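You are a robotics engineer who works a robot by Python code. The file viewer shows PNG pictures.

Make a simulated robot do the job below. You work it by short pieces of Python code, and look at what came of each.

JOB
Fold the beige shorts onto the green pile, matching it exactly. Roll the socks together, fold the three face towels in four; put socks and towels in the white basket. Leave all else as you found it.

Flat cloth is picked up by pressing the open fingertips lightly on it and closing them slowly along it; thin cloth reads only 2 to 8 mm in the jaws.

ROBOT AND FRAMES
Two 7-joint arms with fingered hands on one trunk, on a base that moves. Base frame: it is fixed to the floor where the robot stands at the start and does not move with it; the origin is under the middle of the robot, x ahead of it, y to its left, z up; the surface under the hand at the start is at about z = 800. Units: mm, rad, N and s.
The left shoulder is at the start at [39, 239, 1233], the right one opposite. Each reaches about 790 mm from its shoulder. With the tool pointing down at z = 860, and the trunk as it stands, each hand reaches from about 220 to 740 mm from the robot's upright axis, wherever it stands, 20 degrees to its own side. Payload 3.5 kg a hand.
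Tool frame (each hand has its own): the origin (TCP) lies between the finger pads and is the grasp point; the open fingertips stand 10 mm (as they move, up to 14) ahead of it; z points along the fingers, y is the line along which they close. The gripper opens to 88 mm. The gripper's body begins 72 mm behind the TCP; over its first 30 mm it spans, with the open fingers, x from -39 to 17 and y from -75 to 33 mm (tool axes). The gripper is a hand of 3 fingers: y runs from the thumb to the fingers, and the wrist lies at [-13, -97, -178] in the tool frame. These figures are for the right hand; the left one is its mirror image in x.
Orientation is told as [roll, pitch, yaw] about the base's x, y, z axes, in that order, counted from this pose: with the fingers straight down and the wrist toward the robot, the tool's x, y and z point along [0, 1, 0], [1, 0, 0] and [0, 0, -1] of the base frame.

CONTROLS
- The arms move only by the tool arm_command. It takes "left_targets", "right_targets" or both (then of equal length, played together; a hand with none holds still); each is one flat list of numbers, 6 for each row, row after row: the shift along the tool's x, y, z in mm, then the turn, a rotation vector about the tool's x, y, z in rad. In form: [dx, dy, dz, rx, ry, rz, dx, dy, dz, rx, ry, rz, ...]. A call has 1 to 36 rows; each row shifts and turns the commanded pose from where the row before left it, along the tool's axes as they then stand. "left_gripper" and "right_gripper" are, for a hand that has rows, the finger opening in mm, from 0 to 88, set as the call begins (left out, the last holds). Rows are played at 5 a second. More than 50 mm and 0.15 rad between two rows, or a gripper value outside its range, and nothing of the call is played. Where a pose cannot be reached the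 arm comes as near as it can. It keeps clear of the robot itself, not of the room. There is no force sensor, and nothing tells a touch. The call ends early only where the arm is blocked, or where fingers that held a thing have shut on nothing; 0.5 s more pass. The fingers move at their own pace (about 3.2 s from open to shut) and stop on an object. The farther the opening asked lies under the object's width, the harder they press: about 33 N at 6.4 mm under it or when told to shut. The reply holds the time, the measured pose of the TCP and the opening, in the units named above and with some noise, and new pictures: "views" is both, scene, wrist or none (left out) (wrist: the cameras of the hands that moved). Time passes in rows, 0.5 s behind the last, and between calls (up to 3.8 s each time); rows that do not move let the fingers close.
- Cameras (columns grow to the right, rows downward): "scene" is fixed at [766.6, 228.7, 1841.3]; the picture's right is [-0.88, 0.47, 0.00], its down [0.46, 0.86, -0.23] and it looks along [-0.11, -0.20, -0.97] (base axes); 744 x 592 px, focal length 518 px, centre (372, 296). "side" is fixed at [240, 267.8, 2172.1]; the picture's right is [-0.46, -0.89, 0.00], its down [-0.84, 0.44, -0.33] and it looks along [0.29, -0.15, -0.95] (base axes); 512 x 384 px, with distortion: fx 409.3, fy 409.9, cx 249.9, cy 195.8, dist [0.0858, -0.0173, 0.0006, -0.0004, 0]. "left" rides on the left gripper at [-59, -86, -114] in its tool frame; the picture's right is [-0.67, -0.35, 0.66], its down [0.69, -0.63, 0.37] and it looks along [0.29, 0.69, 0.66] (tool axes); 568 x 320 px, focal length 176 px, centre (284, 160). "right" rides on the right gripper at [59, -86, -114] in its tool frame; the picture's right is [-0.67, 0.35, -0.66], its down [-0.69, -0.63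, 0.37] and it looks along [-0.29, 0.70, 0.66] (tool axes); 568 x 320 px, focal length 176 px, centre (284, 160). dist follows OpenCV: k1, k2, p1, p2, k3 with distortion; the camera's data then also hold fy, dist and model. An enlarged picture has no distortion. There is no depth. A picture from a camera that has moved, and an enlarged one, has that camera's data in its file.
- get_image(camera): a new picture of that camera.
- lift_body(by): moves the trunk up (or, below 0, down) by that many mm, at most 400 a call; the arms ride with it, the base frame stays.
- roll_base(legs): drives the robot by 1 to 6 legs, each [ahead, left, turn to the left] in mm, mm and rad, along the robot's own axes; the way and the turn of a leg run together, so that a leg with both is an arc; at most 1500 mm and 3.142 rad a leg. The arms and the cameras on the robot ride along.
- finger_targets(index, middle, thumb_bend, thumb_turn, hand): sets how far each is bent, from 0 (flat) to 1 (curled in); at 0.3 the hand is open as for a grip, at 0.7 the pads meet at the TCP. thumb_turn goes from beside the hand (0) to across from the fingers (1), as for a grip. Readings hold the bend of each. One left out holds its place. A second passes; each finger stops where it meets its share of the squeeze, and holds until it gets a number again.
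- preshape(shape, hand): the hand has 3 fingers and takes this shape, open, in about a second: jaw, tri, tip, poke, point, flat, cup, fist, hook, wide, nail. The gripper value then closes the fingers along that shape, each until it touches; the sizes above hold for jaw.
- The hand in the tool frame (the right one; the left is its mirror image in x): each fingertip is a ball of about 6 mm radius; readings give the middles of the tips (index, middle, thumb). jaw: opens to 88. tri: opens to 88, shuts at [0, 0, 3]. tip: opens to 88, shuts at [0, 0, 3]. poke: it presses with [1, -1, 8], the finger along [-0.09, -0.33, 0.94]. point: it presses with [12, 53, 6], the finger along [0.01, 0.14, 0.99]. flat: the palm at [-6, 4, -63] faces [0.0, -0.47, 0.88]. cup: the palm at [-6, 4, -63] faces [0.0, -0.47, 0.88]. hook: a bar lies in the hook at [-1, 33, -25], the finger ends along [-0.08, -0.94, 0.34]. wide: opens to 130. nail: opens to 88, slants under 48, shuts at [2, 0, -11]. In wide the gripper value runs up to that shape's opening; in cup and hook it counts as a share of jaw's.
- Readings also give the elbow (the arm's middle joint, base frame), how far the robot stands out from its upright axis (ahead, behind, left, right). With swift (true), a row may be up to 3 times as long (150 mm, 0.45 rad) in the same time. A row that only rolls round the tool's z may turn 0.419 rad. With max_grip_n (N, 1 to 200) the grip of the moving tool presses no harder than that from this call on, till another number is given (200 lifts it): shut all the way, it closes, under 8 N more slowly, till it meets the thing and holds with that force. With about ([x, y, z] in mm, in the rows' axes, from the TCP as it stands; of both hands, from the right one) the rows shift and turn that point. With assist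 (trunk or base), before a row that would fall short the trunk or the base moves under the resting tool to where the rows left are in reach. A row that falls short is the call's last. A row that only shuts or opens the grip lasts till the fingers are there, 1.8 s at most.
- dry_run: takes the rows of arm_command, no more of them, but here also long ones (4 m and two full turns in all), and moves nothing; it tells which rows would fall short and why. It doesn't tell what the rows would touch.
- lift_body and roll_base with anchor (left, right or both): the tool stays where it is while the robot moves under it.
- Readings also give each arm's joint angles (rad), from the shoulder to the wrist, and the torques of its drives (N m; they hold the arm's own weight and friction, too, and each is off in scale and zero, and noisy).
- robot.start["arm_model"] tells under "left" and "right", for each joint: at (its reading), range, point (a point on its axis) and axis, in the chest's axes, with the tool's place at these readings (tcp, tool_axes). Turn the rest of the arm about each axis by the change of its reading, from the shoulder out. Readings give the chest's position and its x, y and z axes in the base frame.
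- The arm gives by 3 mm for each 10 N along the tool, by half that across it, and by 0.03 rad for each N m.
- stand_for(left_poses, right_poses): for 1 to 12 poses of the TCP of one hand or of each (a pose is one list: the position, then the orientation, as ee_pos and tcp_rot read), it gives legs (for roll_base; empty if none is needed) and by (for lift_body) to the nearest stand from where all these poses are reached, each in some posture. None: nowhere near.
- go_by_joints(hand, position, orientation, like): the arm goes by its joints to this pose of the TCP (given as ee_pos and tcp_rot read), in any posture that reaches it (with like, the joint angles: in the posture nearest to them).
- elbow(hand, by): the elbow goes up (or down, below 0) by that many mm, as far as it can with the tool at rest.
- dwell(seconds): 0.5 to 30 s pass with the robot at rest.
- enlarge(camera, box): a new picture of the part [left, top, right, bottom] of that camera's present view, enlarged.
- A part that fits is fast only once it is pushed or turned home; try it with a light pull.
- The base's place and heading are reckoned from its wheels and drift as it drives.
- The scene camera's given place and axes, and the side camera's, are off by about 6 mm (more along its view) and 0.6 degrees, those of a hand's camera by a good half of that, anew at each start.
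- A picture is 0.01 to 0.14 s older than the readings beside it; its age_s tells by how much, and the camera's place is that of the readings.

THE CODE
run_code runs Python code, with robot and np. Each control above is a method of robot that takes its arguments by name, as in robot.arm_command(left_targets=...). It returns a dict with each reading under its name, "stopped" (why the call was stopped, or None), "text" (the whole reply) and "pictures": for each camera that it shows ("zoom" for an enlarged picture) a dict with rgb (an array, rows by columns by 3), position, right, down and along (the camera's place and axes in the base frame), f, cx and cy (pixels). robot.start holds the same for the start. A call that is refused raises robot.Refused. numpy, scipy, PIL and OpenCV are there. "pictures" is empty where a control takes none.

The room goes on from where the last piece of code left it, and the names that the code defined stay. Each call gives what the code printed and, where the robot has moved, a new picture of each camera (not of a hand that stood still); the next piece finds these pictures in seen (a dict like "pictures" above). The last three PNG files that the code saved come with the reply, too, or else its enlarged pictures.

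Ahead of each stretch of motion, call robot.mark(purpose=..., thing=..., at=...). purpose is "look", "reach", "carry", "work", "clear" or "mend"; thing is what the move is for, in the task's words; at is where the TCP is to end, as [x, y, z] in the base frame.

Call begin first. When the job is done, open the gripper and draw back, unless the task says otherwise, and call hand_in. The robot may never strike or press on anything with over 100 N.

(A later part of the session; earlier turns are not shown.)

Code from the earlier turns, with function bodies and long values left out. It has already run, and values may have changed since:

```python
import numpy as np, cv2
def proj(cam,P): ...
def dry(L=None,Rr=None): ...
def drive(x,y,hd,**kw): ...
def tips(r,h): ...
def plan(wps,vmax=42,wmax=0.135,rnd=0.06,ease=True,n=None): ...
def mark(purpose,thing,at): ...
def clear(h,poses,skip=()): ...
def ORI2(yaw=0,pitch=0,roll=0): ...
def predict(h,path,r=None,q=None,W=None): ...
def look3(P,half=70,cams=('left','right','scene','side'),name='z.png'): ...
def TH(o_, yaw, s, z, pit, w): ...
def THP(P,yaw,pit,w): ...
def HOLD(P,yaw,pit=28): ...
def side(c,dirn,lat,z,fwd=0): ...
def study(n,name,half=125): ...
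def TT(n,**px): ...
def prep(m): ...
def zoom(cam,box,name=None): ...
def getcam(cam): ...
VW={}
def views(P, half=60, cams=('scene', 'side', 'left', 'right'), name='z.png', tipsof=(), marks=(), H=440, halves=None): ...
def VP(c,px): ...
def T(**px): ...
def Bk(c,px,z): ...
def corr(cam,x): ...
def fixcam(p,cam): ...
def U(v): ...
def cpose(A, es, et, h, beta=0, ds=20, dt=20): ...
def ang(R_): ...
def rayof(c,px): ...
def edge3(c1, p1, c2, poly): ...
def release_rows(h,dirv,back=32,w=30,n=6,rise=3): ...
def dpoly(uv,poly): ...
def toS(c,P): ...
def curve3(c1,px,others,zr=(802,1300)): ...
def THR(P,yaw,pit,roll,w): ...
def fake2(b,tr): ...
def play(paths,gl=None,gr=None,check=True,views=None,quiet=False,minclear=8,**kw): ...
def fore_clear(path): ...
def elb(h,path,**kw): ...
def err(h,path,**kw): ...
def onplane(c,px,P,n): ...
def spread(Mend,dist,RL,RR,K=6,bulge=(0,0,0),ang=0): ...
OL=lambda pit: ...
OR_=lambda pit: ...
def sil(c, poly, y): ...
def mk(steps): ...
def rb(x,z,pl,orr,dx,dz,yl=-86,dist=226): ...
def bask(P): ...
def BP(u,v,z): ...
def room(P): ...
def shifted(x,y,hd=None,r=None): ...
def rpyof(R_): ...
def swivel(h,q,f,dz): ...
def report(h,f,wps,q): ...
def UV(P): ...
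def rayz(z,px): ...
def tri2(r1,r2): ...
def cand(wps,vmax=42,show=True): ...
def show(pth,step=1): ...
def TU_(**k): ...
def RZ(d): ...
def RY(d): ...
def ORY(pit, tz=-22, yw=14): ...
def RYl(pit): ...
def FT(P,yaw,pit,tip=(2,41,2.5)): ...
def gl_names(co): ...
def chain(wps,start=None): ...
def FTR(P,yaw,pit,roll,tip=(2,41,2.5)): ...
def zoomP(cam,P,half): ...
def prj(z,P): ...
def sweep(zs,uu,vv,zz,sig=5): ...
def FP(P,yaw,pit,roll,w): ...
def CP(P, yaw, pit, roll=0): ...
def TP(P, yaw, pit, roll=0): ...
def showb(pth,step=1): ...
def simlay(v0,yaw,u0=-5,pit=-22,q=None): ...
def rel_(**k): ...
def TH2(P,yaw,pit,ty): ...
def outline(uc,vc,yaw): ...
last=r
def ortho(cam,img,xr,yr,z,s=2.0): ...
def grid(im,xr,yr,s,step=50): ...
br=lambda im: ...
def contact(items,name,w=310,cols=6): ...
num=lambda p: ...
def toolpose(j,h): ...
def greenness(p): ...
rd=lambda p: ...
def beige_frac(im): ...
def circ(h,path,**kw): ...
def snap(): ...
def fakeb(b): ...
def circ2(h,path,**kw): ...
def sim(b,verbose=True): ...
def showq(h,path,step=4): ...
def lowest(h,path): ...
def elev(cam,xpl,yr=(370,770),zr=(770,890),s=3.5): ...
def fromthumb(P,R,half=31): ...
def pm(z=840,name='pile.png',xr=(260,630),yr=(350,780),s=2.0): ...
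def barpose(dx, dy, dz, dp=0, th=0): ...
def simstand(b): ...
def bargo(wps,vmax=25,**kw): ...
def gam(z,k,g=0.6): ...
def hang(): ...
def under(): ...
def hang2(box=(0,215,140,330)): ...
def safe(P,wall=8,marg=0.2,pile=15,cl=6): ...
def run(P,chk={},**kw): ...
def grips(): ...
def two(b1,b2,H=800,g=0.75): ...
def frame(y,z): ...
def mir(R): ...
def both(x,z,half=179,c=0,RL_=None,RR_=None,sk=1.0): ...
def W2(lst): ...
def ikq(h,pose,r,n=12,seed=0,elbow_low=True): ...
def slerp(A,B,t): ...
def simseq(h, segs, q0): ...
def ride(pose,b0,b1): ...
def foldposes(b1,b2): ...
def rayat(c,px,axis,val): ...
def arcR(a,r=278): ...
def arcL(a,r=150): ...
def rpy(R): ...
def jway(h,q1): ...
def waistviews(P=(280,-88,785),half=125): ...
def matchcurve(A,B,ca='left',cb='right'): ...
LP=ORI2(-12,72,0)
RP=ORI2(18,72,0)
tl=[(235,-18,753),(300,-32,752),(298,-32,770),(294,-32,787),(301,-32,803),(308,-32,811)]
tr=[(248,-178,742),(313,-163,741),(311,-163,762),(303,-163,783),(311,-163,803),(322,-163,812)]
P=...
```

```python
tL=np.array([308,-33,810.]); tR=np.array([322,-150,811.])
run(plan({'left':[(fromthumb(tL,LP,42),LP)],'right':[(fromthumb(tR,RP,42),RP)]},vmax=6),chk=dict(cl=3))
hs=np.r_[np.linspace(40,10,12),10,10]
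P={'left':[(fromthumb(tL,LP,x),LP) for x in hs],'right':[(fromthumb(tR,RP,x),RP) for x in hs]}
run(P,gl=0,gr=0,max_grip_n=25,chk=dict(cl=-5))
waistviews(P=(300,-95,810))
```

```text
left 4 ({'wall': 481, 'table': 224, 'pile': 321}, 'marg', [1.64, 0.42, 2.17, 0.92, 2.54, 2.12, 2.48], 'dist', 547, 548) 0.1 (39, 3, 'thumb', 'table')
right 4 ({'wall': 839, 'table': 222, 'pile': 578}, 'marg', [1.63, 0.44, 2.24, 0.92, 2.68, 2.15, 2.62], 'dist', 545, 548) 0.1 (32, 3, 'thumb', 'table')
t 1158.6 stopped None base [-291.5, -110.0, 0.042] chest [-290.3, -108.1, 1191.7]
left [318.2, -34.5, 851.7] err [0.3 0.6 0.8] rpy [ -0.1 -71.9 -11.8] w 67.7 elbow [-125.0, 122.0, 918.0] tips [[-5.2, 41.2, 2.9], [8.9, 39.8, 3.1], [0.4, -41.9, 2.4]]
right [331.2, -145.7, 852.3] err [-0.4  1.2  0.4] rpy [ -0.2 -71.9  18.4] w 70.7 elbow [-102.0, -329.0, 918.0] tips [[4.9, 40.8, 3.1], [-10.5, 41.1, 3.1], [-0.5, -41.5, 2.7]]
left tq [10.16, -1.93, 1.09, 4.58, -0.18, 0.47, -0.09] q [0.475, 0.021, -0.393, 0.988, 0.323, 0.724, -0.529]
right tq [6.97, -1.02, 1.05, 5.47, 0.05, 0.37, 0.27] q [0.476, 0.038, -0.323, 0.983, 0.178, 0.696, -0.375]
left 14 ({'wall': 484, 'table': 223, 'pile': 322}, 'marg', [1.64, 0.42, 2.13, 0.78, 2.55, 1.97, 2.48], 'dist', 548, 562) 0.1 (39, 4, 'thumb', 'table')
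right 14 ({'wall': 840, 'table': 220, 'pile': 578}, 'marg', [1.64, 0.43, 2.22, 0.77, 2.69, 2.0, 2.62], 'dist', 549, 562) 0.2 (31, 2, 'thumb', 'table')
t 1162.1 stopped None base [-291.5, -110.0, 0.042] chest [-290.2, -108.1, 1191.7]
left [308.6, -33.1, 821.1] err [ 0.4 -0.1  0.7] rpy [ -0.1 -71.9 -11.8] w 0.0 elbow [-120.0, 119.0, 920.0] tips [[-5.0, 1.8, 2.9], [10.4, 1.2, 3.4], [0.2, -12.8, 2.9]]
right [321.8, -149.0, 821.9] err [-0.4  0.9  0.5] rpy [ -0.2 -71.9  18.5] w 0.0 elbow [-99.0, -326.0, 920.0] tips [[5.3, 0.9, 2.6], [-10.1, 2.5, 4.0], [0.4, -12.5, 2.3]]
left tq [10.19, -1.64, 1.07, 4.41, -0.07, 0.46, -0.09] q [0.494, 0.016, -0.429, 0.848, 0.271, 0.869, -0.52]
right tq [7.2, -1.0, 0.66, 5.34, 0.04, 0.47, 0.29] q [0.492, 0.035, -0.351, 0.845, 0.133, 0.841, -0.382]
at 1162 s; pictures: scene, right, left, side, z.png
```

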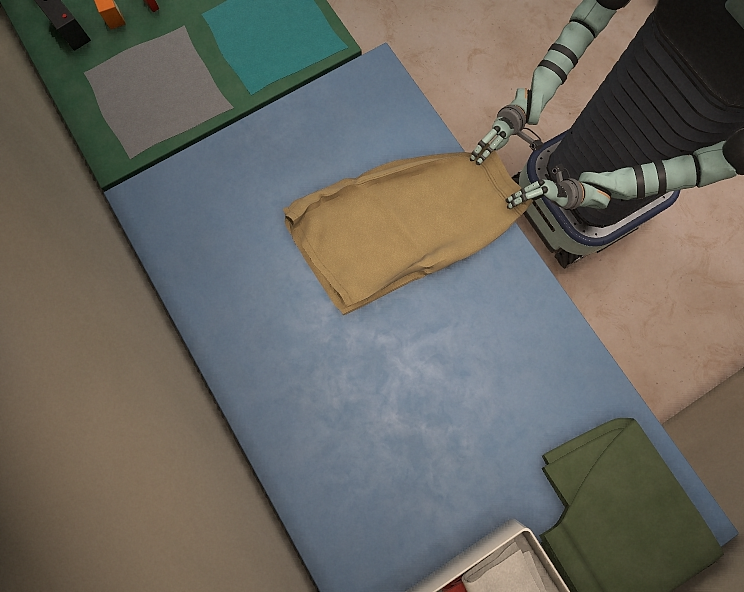

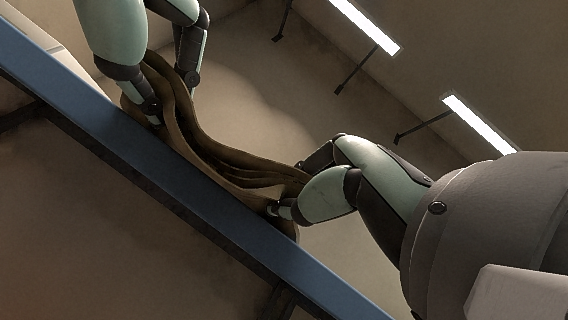

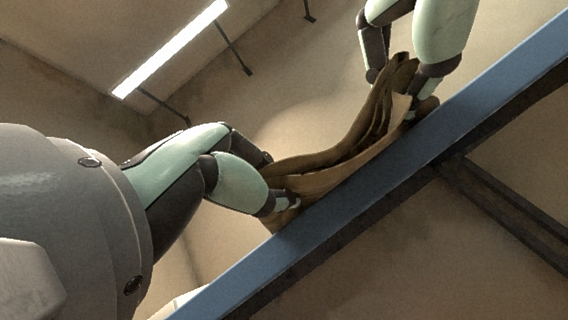

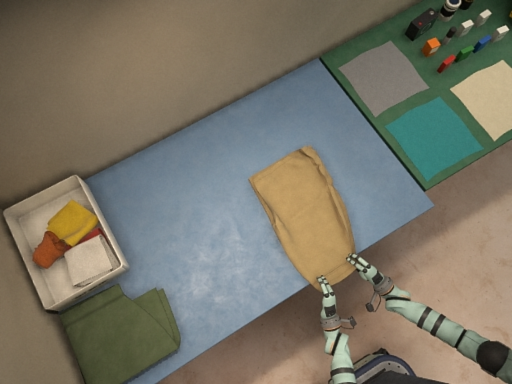

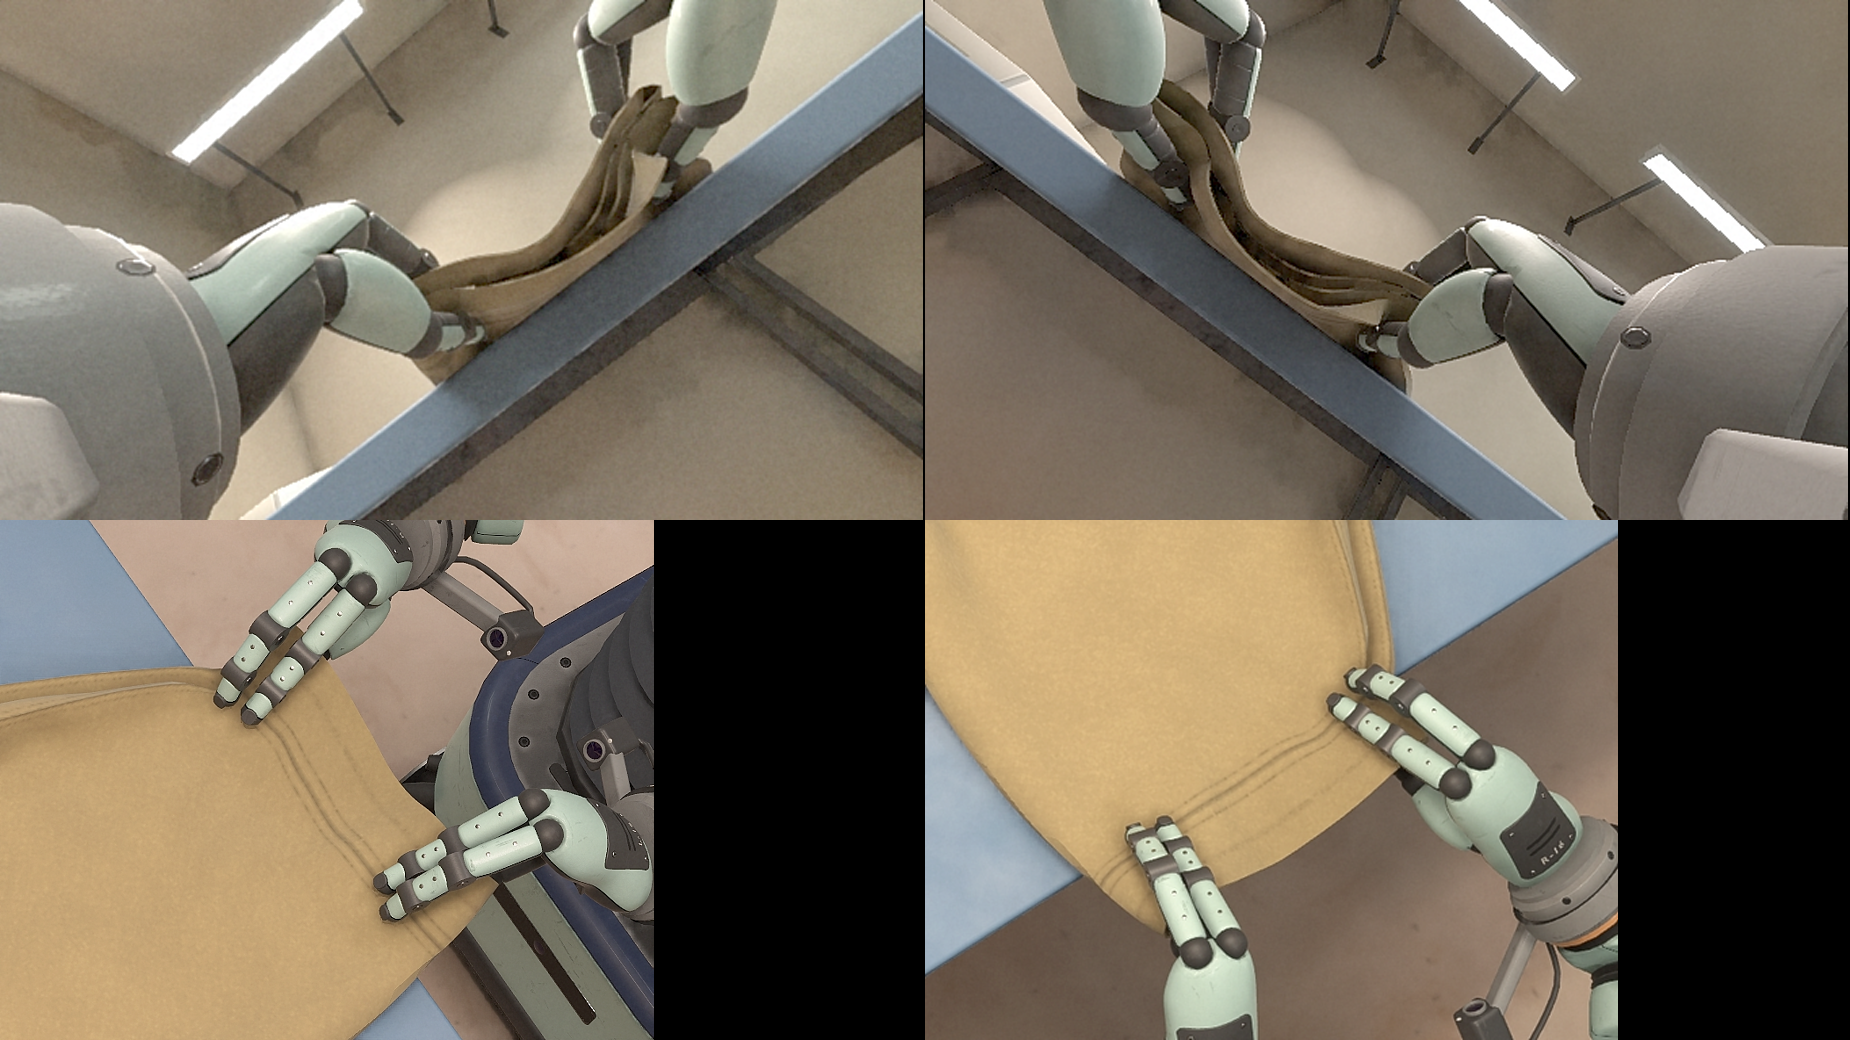

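```python
def pair(x,z,pit,half=62.5,c=-92,yl=-12,yr=18,skew=6.5):
    return {'left':((x-skew,c+half,z),ORI2(yl,pit,0)),'right':((x+skew,c-half,z),ORI2(yr,pit,0))}
mark('mend','beige shorts',[240,-33,1035])
P=plan(W2([pair(312,850,70,half=61,c=-91.5),pair(295,930,64,c=-93),pair(270,1005,58,c=-94),pair(245,1035,55,c=-95)]),vmax=[12,16,16,12])
for h in P: print(np.array([o[0] for o in predict(h,P[h])])[::4].round(2))
run(P)
robot.dwell(seconds=0.5)
pm(z=803,xr=(200,640),yr=(-330,120),s=1.8)
```

```text
[[ 0.5   0.02 -0.43  0.84  0.27  0.87 -0.52]
 [ 0.36  0.01 -0.34  1.24  0.4   0.46 -0.55]
 [ 0.25 -0.14 -0.17  1.6   0.49 -0.01 -0.6 ]
 [ 0.22 -0.34 -0.08  1.87  0.37 -0.44 -0.45]
 [ 0.21 -0.36 -0.14  2.06  0.21 -0.71 -0.18]]
[[ 0.5   0.03 -0.35  0.84  0.14  0.84 -0.38]
 [ 0.36  0.04 -0.28  1.24  0.25  0.44 -0.36]
 [ 0.28 -0.05 -0.18  1.6   0.34 -0.02 -0.34]
 [ 0.25 -0.19 -0.1   1.87  0.34 -0.45 -0.26]
 [ 0.24 -0.26 -0.1   2.07  0.3  -0.75 -0.13]]
left 18 ({'wall': 367, 'table': 223, 'pile': 317}, 'marg', [1.36, 0.04, 2.14, 0.44, 2.37, 1.99, 2.41], 'dist', 350, 560) 0.0 (44, 0, 'thumb', 'table')
Traceback (most recent call last):
  File "code562", line 6, in <module>
    run(P)
    ~~~^^^
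  File "code486", line 6, in run
    safe(P,**chk); r=play(P,minclear=-30,**kw)
    ~~~~^^^^^^^^^
  File "code486", line 4, in safe
    if c[0]['wall']<wall or c[0]['pile']<pile or c[0]['table']<pile or min(c[2])<marg or e>3 or k[0]<cl: raise RuntimeError('unsafe')
                                                                                                         ^^^^^^^^^^^^^^^^^^^^^^^^^^^^
RuntimeError: unsafe
at 1162 s; pictures: none, as the robot has not moved
```

```python
for ya in [(-12,-16,-24,-26),(-14,-20,-26,-28),(-12,-14,-22,-30),(-15,-22,-30,-30)]:
    P=plan(W2([pair(312,850,70,half=61,c=-91.5,yl=ya[0]),pair(295,930,64,c=-93,yl=ya[1],yr=20),pair(270,1005,58,c=-94,yl=ya[2],yr=25),pair(245,1035,55,c=-95,yl=ya[3],yr=28)]),vmax=[12,16,16,12])
    print(ya,[(circ2(h,P[h])[2],predict(h,P[h])[-1][0].round(2).tolist()) for h in P],dry(L=P['left'],Rr=P['right'])[:60])
```

```text
(-12, -16, -24, -26) [([1.43, 0.31, 2.14, 0.46, 2.22, 1.99, 2.47], [0.3, -0.09, -0.12, 2.05, 0.65, -0.83, -0.18]), ([1.43, 0.4, 2.22, 0.45, 2.31, 2.02, 2.62], [0.31, 0.01, -0.14, 2.06, 0.55, -0.78, -0.03])] every row is in reach
left fingertips at the last pose, as n
(-14, -20, -26, -28) [([1.45, 0.42, 2.13, 0.47, 2.2, 1.99, 2.49], [0.32, 0.01, -0.17, 2.05, 0.66, -0.79, -0.09]), ([1.43, 0.4, 2.22, 0.45, 2.31, 2.02, 2.62], [0.31, 0.01, -0.14, 2.06, 0.55, -0.78, -0.03])] every row is in reach
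left fingertips at the last pose, as n
(-12, -14, -22, -30) [([1.41, 0.28, 2.14, 0.48, 2.08, 1.99, 2.45], [0.32, -0.04, -0.11, 2.03, 0.78, -0.84, -0.22]), ([1.43, 0.4, 2.22, 0.45, 2.31, 2.02, 2.62], [0.31, 0.01, -0.14, 2.06, 0.55, -0.78, -0.03])] every row is in reach
left fingertips at the last pose, as n
(-15, -22, -30, -30) [([1.48, 0.42, 2.13, 0.48, 2.17, 2.0, 2.49], [0.34, 0.12, -0.21, 2.04, 0.67, -0.74, -0.01]), ([1.43, 0.4, 2.22, 0.45, 2.31, 2.02, 2.62], [0.31, 0.01, -0.14, 2.06, 0.55, -0.78, -0.03])] every row is in reach
left fingertips at the last pose, as n
at 1162 s; pictures: scene, side
```

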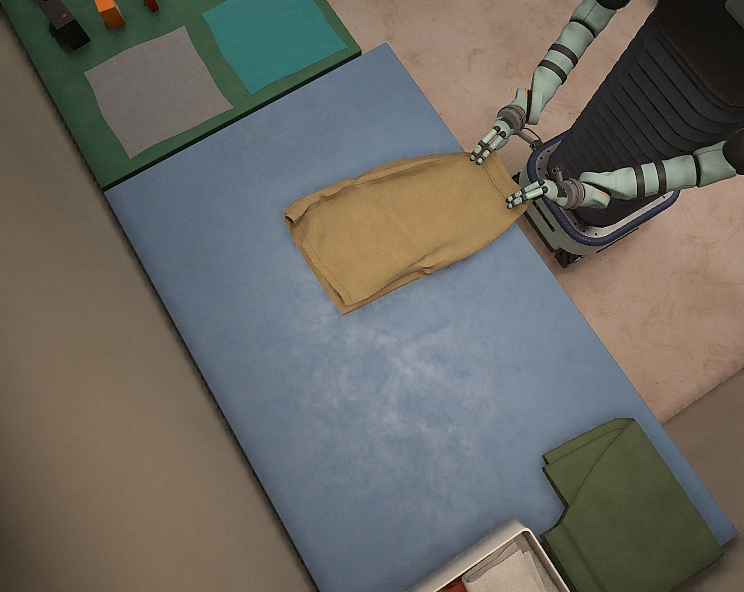

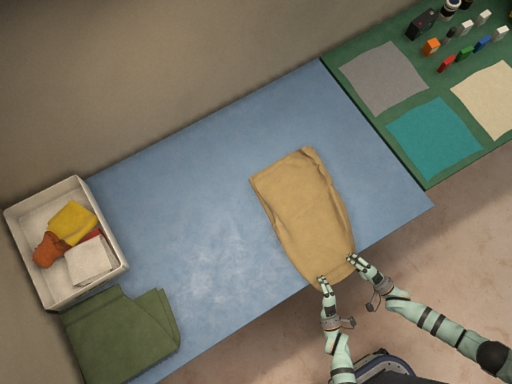

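```python
P=plan(W2([pair(312,850,70,half=61,c=-91.5,yl=-14),pair(295,930,64,c=-93,yl=-19,yr=20),pair(270,1005,58,c=-94,yl=-23,yr=24),pair(245,1035,55,c=-95,yl=-23,yr=26)]),vmax=[12,16,16,12])
run(P)
robot.dwell(seconds=0.5)
pm(z=803,xr=(200,640),yr=(-330,120),s=1.8)
```

```text
left 18 ({'wall': 340, 'table': 223, 'pile': 309}, 'marg', [1.43, 0.26, 2.13, 0.45, 2.29, 1.99, 2.49], 'dist', 351, 559) 0.0 (44, 0, 'thumb', 'table')
right 18 ({'wall': 730, 'table': 221, 'pile': 578}, 'marg', [1.43, 0.35, 2.22, 0.45, 2.36, 2.02, 2.62], 'dist', 350, 560) 0.3 (36, 0, 'thumb', 'table')
t 1166.5 stopped None base [-291.5, -110.0, 0.042] chest [-290.7, -108.2, 1192.5]
left [238.6, -31.2, 1035.7] err [0.1 1.3 0.7] rpy [ -0.3 -55.2 -22.6] w 0.0 elbow [-172.0, 132.0, 900.0] tips [[-5.0, 1.8, 2.9], [8.9, 2.1, 4.0], [-0.4, -11.4, 2.3]]
right [250.8, -156.2, 1036.0] err [-0.7  1.3  1. ] rpy [ -0.4 -55.1  26.5] w 0.0 elbow [-145.0, -356.0, 902.0] tips [[5.3, 0.9, 2.6], [-9.4, 3.5, 3.8], [0.1, -10.8, 2.9]]
left tq [7.74, -1.04, 0.43, 4.29, 0.02, 0.7, -0.13] q [0.304, 0.024, -0.229, 2.075, 0.414, -0.754, 0.101]
right tq [5.57, -0.25, 1.13, 5.24, 0.08, 0.81, 0.24] q [0.314, 0.091, -0.22, 2.077, 0.386, -0.747, 0.178]
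at 1167 s; pictures: scene, right, left, side, pile.png
```

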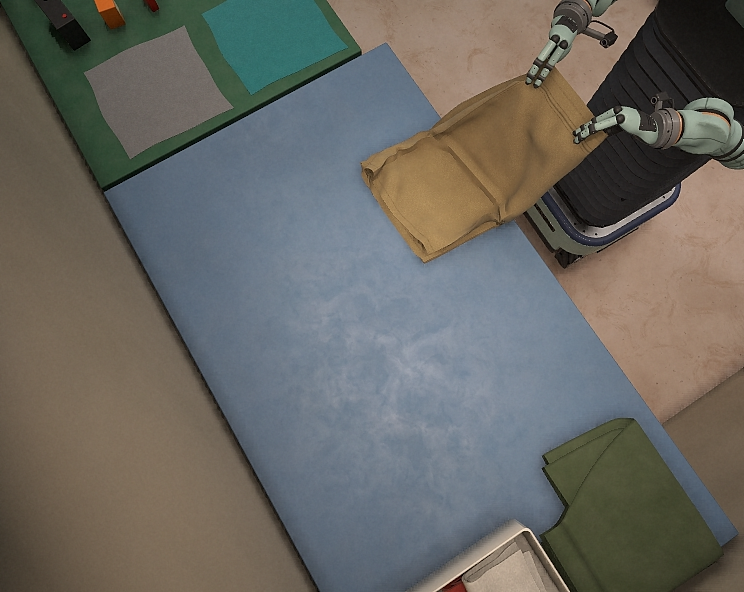

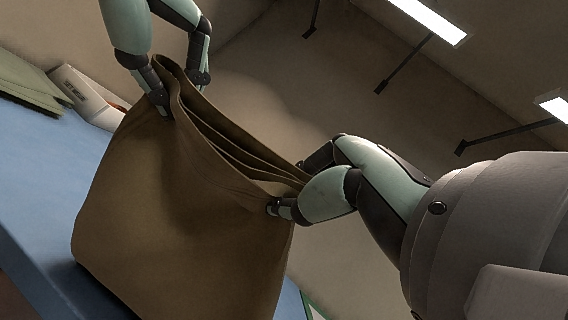

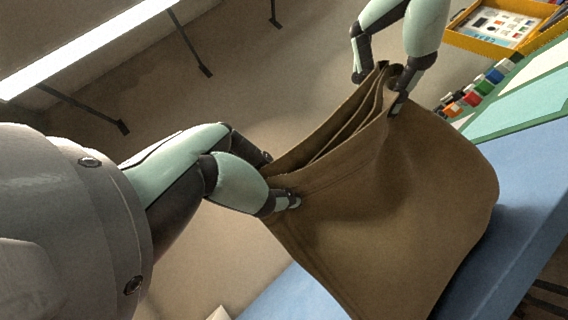

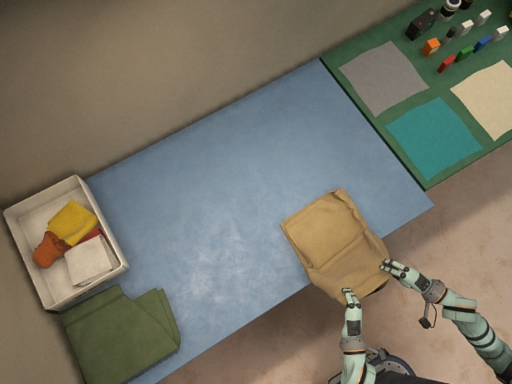

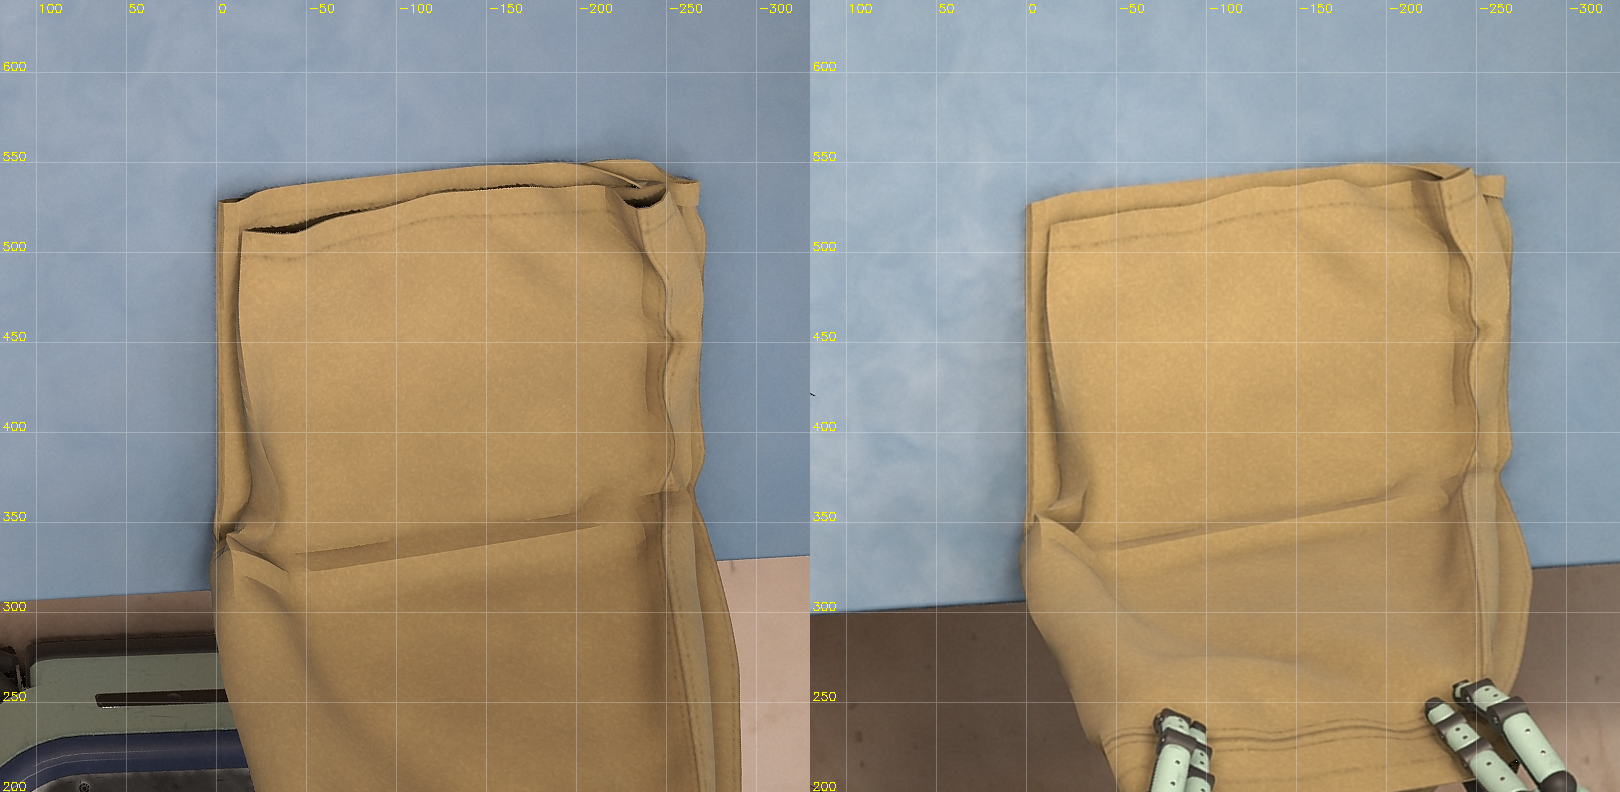

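```python
mark('mend','beige shorts',[180,-35,1040])
P=plan(W2([pair(186,1040,66,c=-97,yl=-23,yr=26)]),vmax=9,wmax=0.04)
run(P)
robot.dwell(seconds=0.5)
pm(z=803,xr=(160,600),yr=(-330,120),s=1.8)
```

```text
left 9 ({'wall': 331, 'table': 344, 'pile': 351}, 'marg', [1.23, 0.43, 2.23, 0.32, 2.45, 2.12, 2.91], 'dist', 319, 350) 0.2 (245, 0, 'thumb', 'table')
right 9 ({'wall': 719, 'table': 349, 'pile': 612}, 'marg', [1.24, 0.49, 2.26, 0.31, 2.48, 2.13, 2.83], 'dist', 318, 350) 0.2 (243, 0, 'thumb', 'table')
t 1169.3 stopped None base [-291.5, -110.0, 0.042] chest [-291.3, -108.2, 1191.8]
left [179.8, -33.7, 1040.5] err [0.3 0.8 0.5] rpy [  0.1 -66.  -23. ] w 0.0 elbow [-234.9, 155.0, 889.0] tips [[-4.5, 1.9, 3.9], [8.9, 2.1, 4.0], [-0.4, -11.4, 2.3]]
right [191.8, -158.8, 1040.0] err [-0.7  0.7  0. ] rpy [ -1.1 -66.1  27.1] w 0.0 elbow [-209.0, -380.0, 890.0] tips [[5.3, 0.9, 2.6], [-9.4, 3.5, 3.8], [0.1, -10.8, 2.9]]
left tq [6.42, -1.02, 0.76, 4.6, -0.02, 0.57, -0.01] q [0.099, 0.105, -0.363, 2.208, 0.185, -0.429, 0.143]
right tq [4.12, -0.54, 1.17, 5.89, 0.11, 0.81, 0.22] q [0.106, 0.152, -0.339, 2.211, 0.124, -0.421, 0.23]
at 1170 s; pictures: scene, right, left, side, pile.png
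```

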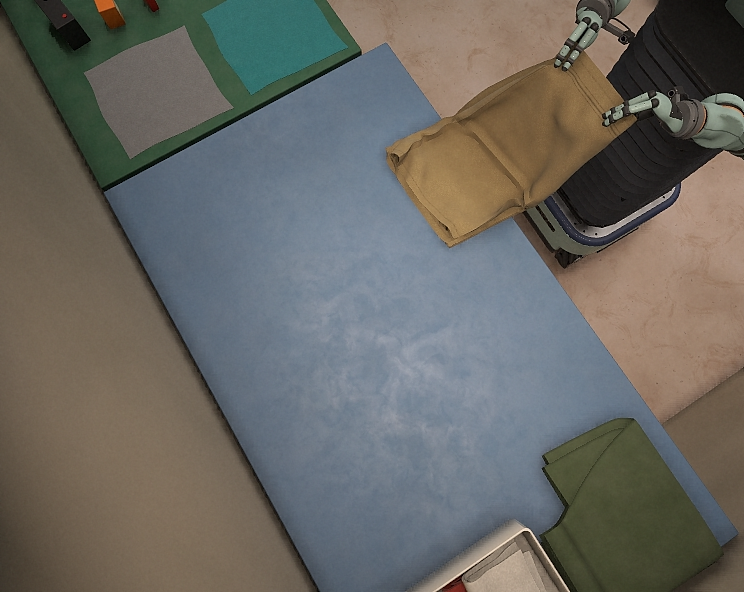

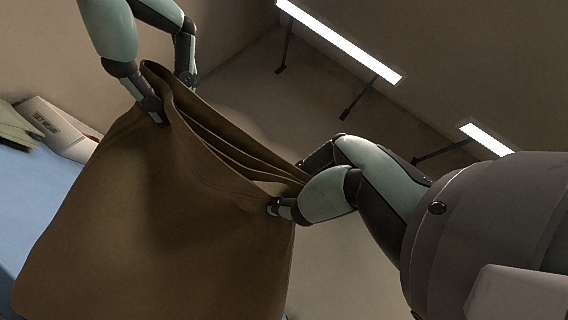

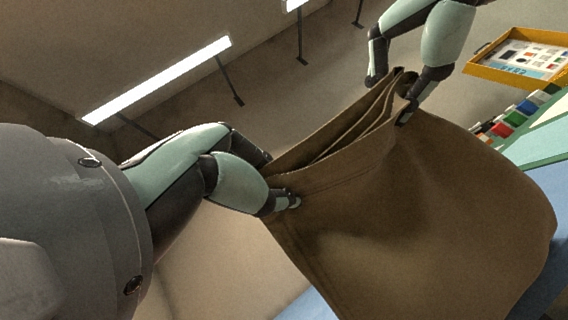

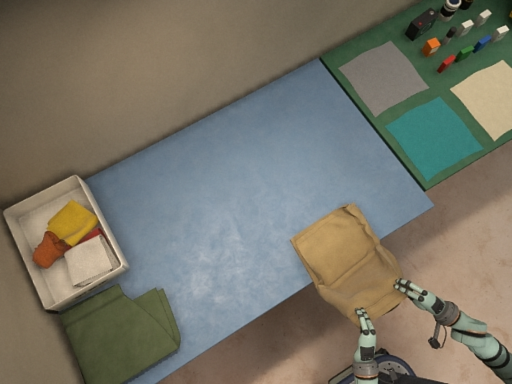

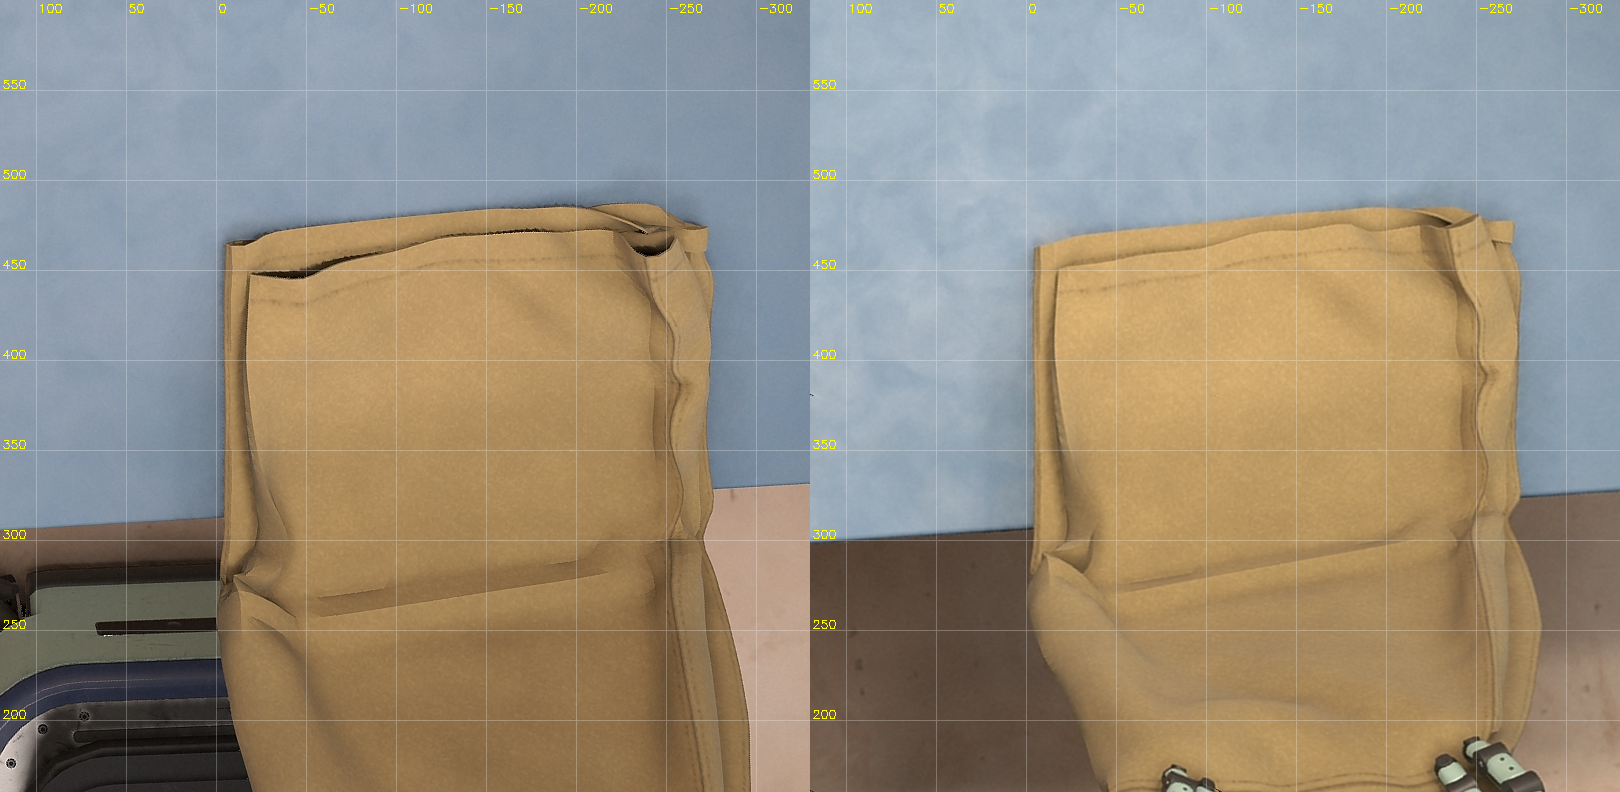

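```python
mark('mend','beige shorts',[491,-31,832])
P=plan(W2([pair(265,1032,56,c=-96,yl=-23,yr=26),pair(355,990,46,c=-94,yl=-23,yr=26,skew=6),pair(420,935,38,c=-93,yl=-23,yr=26,skew=5.5)]),vmax=[16,18,16],wmax=0.06)
run(P)
drive(-160,-101,3,anchor='both')
pm(z=810,xr=(200,640),yr=(-330,120),s=1.8)
```

```text
left 18 ({'wall': 332, 'table': 234, 'pile': 301}, 'marg', [1.27, 0.51, 2.21, 0.33, 2.29, 2.2, 2.76], 'dist', 321, 535) 0.4 (129, 17, 'thumb', 'table')
right 18 ({'wall': 720, 'table': 235, 'pile': 591}, 'marg', [1.27, 0.55, 2.17, 0.32, 2.29, 2.21, 2.67], 'dist', 320, 532) 0.1 (129, 17, 'thumb', 'table')
t 1173.8 stopped None base [-291.5, -110.0, 0.042] chest [-288.9, -108.0, 1191.8]
left [415.4, -29.5, 935.6] err [0.9 1.  0.6] rpy [ -0.2 -38.3 -22.8] w 0.0 elbow [-17.0, 173.0, 1005.0] tips [[-4.5, 2.0, 2.9], [8.9, 2.1, 4.0], [-0.4, -11.4, 2.3]]
right [425.1, -154.6, 936.0] err [-0.4  0.9  1. ] rpy [ -0.1 -38.1  26.2] w 0.0 elbow [4.0, -378.0, 1002.0] tips [[5.3, 0.9, 2.6], [-9.4, 3.5, 3.8], [0.1, -10.8, 2.9]]
left tq [14.46, 1.72, 3.42, 4.42, -0.2, 0.36, -0.09] q [0.892, 0.272, -0.466, 1.107, 0.499, -0.454, 0.328]
right tq [9.82, 1.86, 3.38, 5.34, -0.09, 0.46, 0.25] q [0.866, 0.314, -0.429, 1.134, 0.538, -0.469, 0.293]
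t 1177.2 stopped None base [-159.4, -99.0, 0.053] chest [-158.5, -99.0, 1191.9]
left [414.5, -29.3, 935.8] err [0. 0. 0.] rpy [  0.  -37.9 -22.6] w 0.0 elbow [12.0, 192.0, 925.0] tips [[-4.5, 2.0, 2.9], [8.9, 2.1, 4.0], [-0.4, -11.4, 2.3]]
right [424.8, -153.6, 936.7] err [0. 0. 0.] rpy [ -0.1 -38.2  26.2] w 0.0 elbow [34.0, -395.0, 925.0] tips [[5.3, 0.9, 2.6], [-9.4, 3.5, 3.8], [0.1, -10.8, 2.9]]
at 1177 s; pictures: scene, right, left, side, pile.png
```

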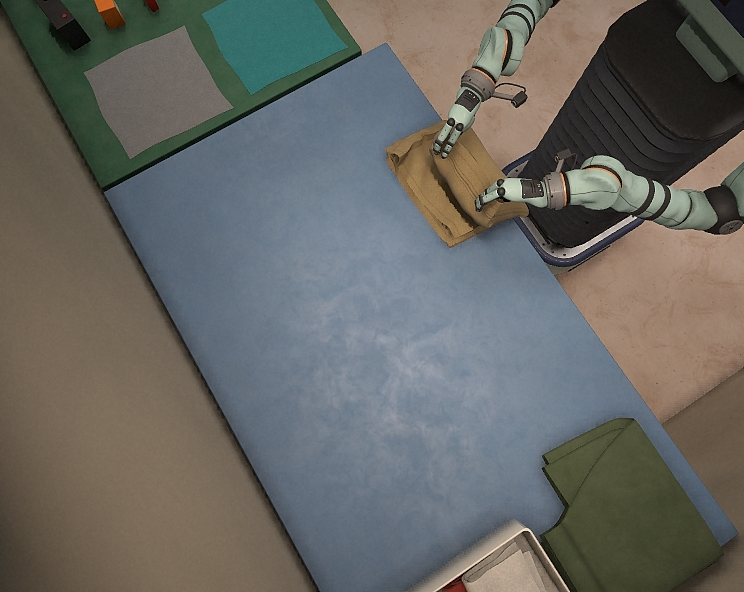

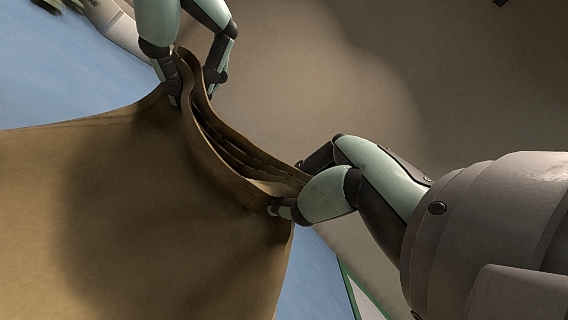

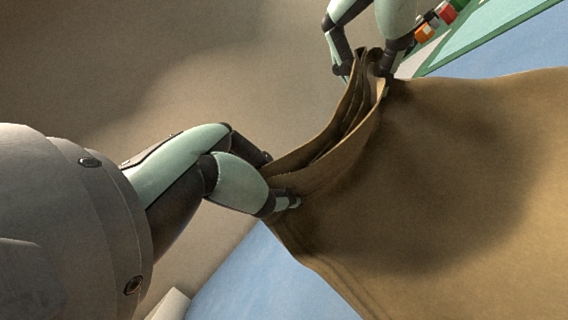

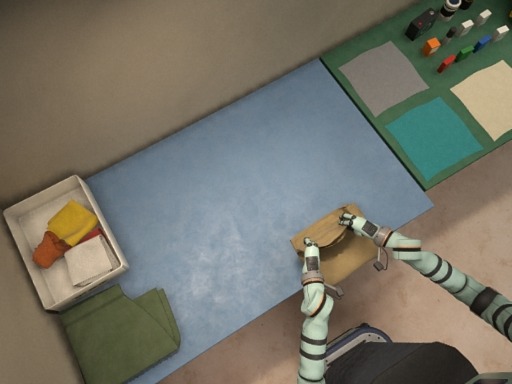

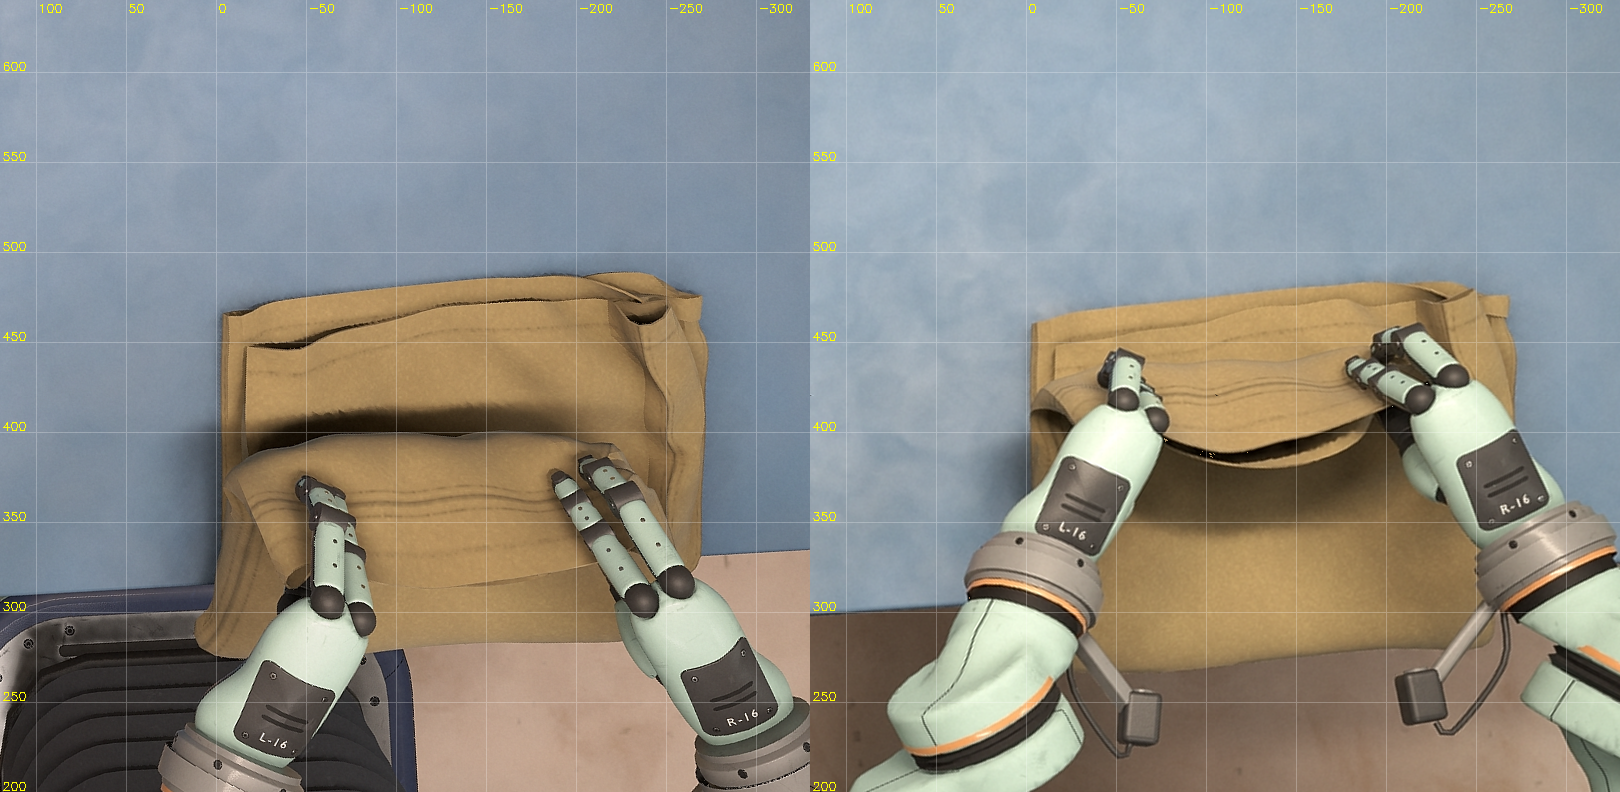

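```python
P=plan(W2([pair(460,885,20,c=-93,yl=-20,yr=25,skew=5),pair(486,836,3,c=-93,yl=-18,yr=24,skew=5)]),vmax=[14,10],wmax=0.07)
run(P)
pm(z=810,xr=(200,640),yr=(-330,120),s=1.8)
```

```text
left 12 ({'wall': 376, 'table': 166, 'pile': 225}, 'marg', [1.65, 0.49, 2.16, 0.78, 2.24, 1.73, 2.49], 'dist', 424, 551) 0.1 (65, 11, 'thumb', 'table')
right 12 ({'wall': 753, 'table': 161, 'pile': 518}, 'marg', [1.61, 0.63, 2.18, 0.73, 2.11, 1.71, 2.53], 'dist', 414, 539) 0.1 (65, 11, 'thumb', 'table')
t 1179.8 stopped None base [-159.6, -99.0, 0.053] chest [-156.6, -98.8, 1191.5]
left [482.0, -30.8, 835.6] err [ 1.  -0.3 -0.4] rpy [ -0.3  -3.1 -18.2] w 0.0 elbow [125.0, 145.0, 1015.0] tips [[-4.5, 2.0, 2.9], [8.7, 0.7, 4.2], [-0.4, -11.4, 2.3]]
right [491.9, -154.9, 836.0] err [0.9 0.6 0. ] rpy [ 0.  -2.7 24.3] w 0.0 elbow [141.0, -339.0, 1001.0] tips [[5.3, 0.9, 2.6], [-9.4, 1.5, 4.4], [0.1, -10.8, 2.9]]
left tq [13.58, 2.62, 2.95, 3.84, -0.51, -0.05, -0.17] q [0.969, 0.161, -0.511, 0.965, 0.712, -1.117, 0.557]
right tq [10.09, 2.27, 3.02, 4.25, -0.58, -0.09, 0.14] q [0.887, 0.225, -0.379, 1.052, 0.754, -1.178, 0.428]
at 1181 s; pictures: scene, right, left, side, pile.png
```

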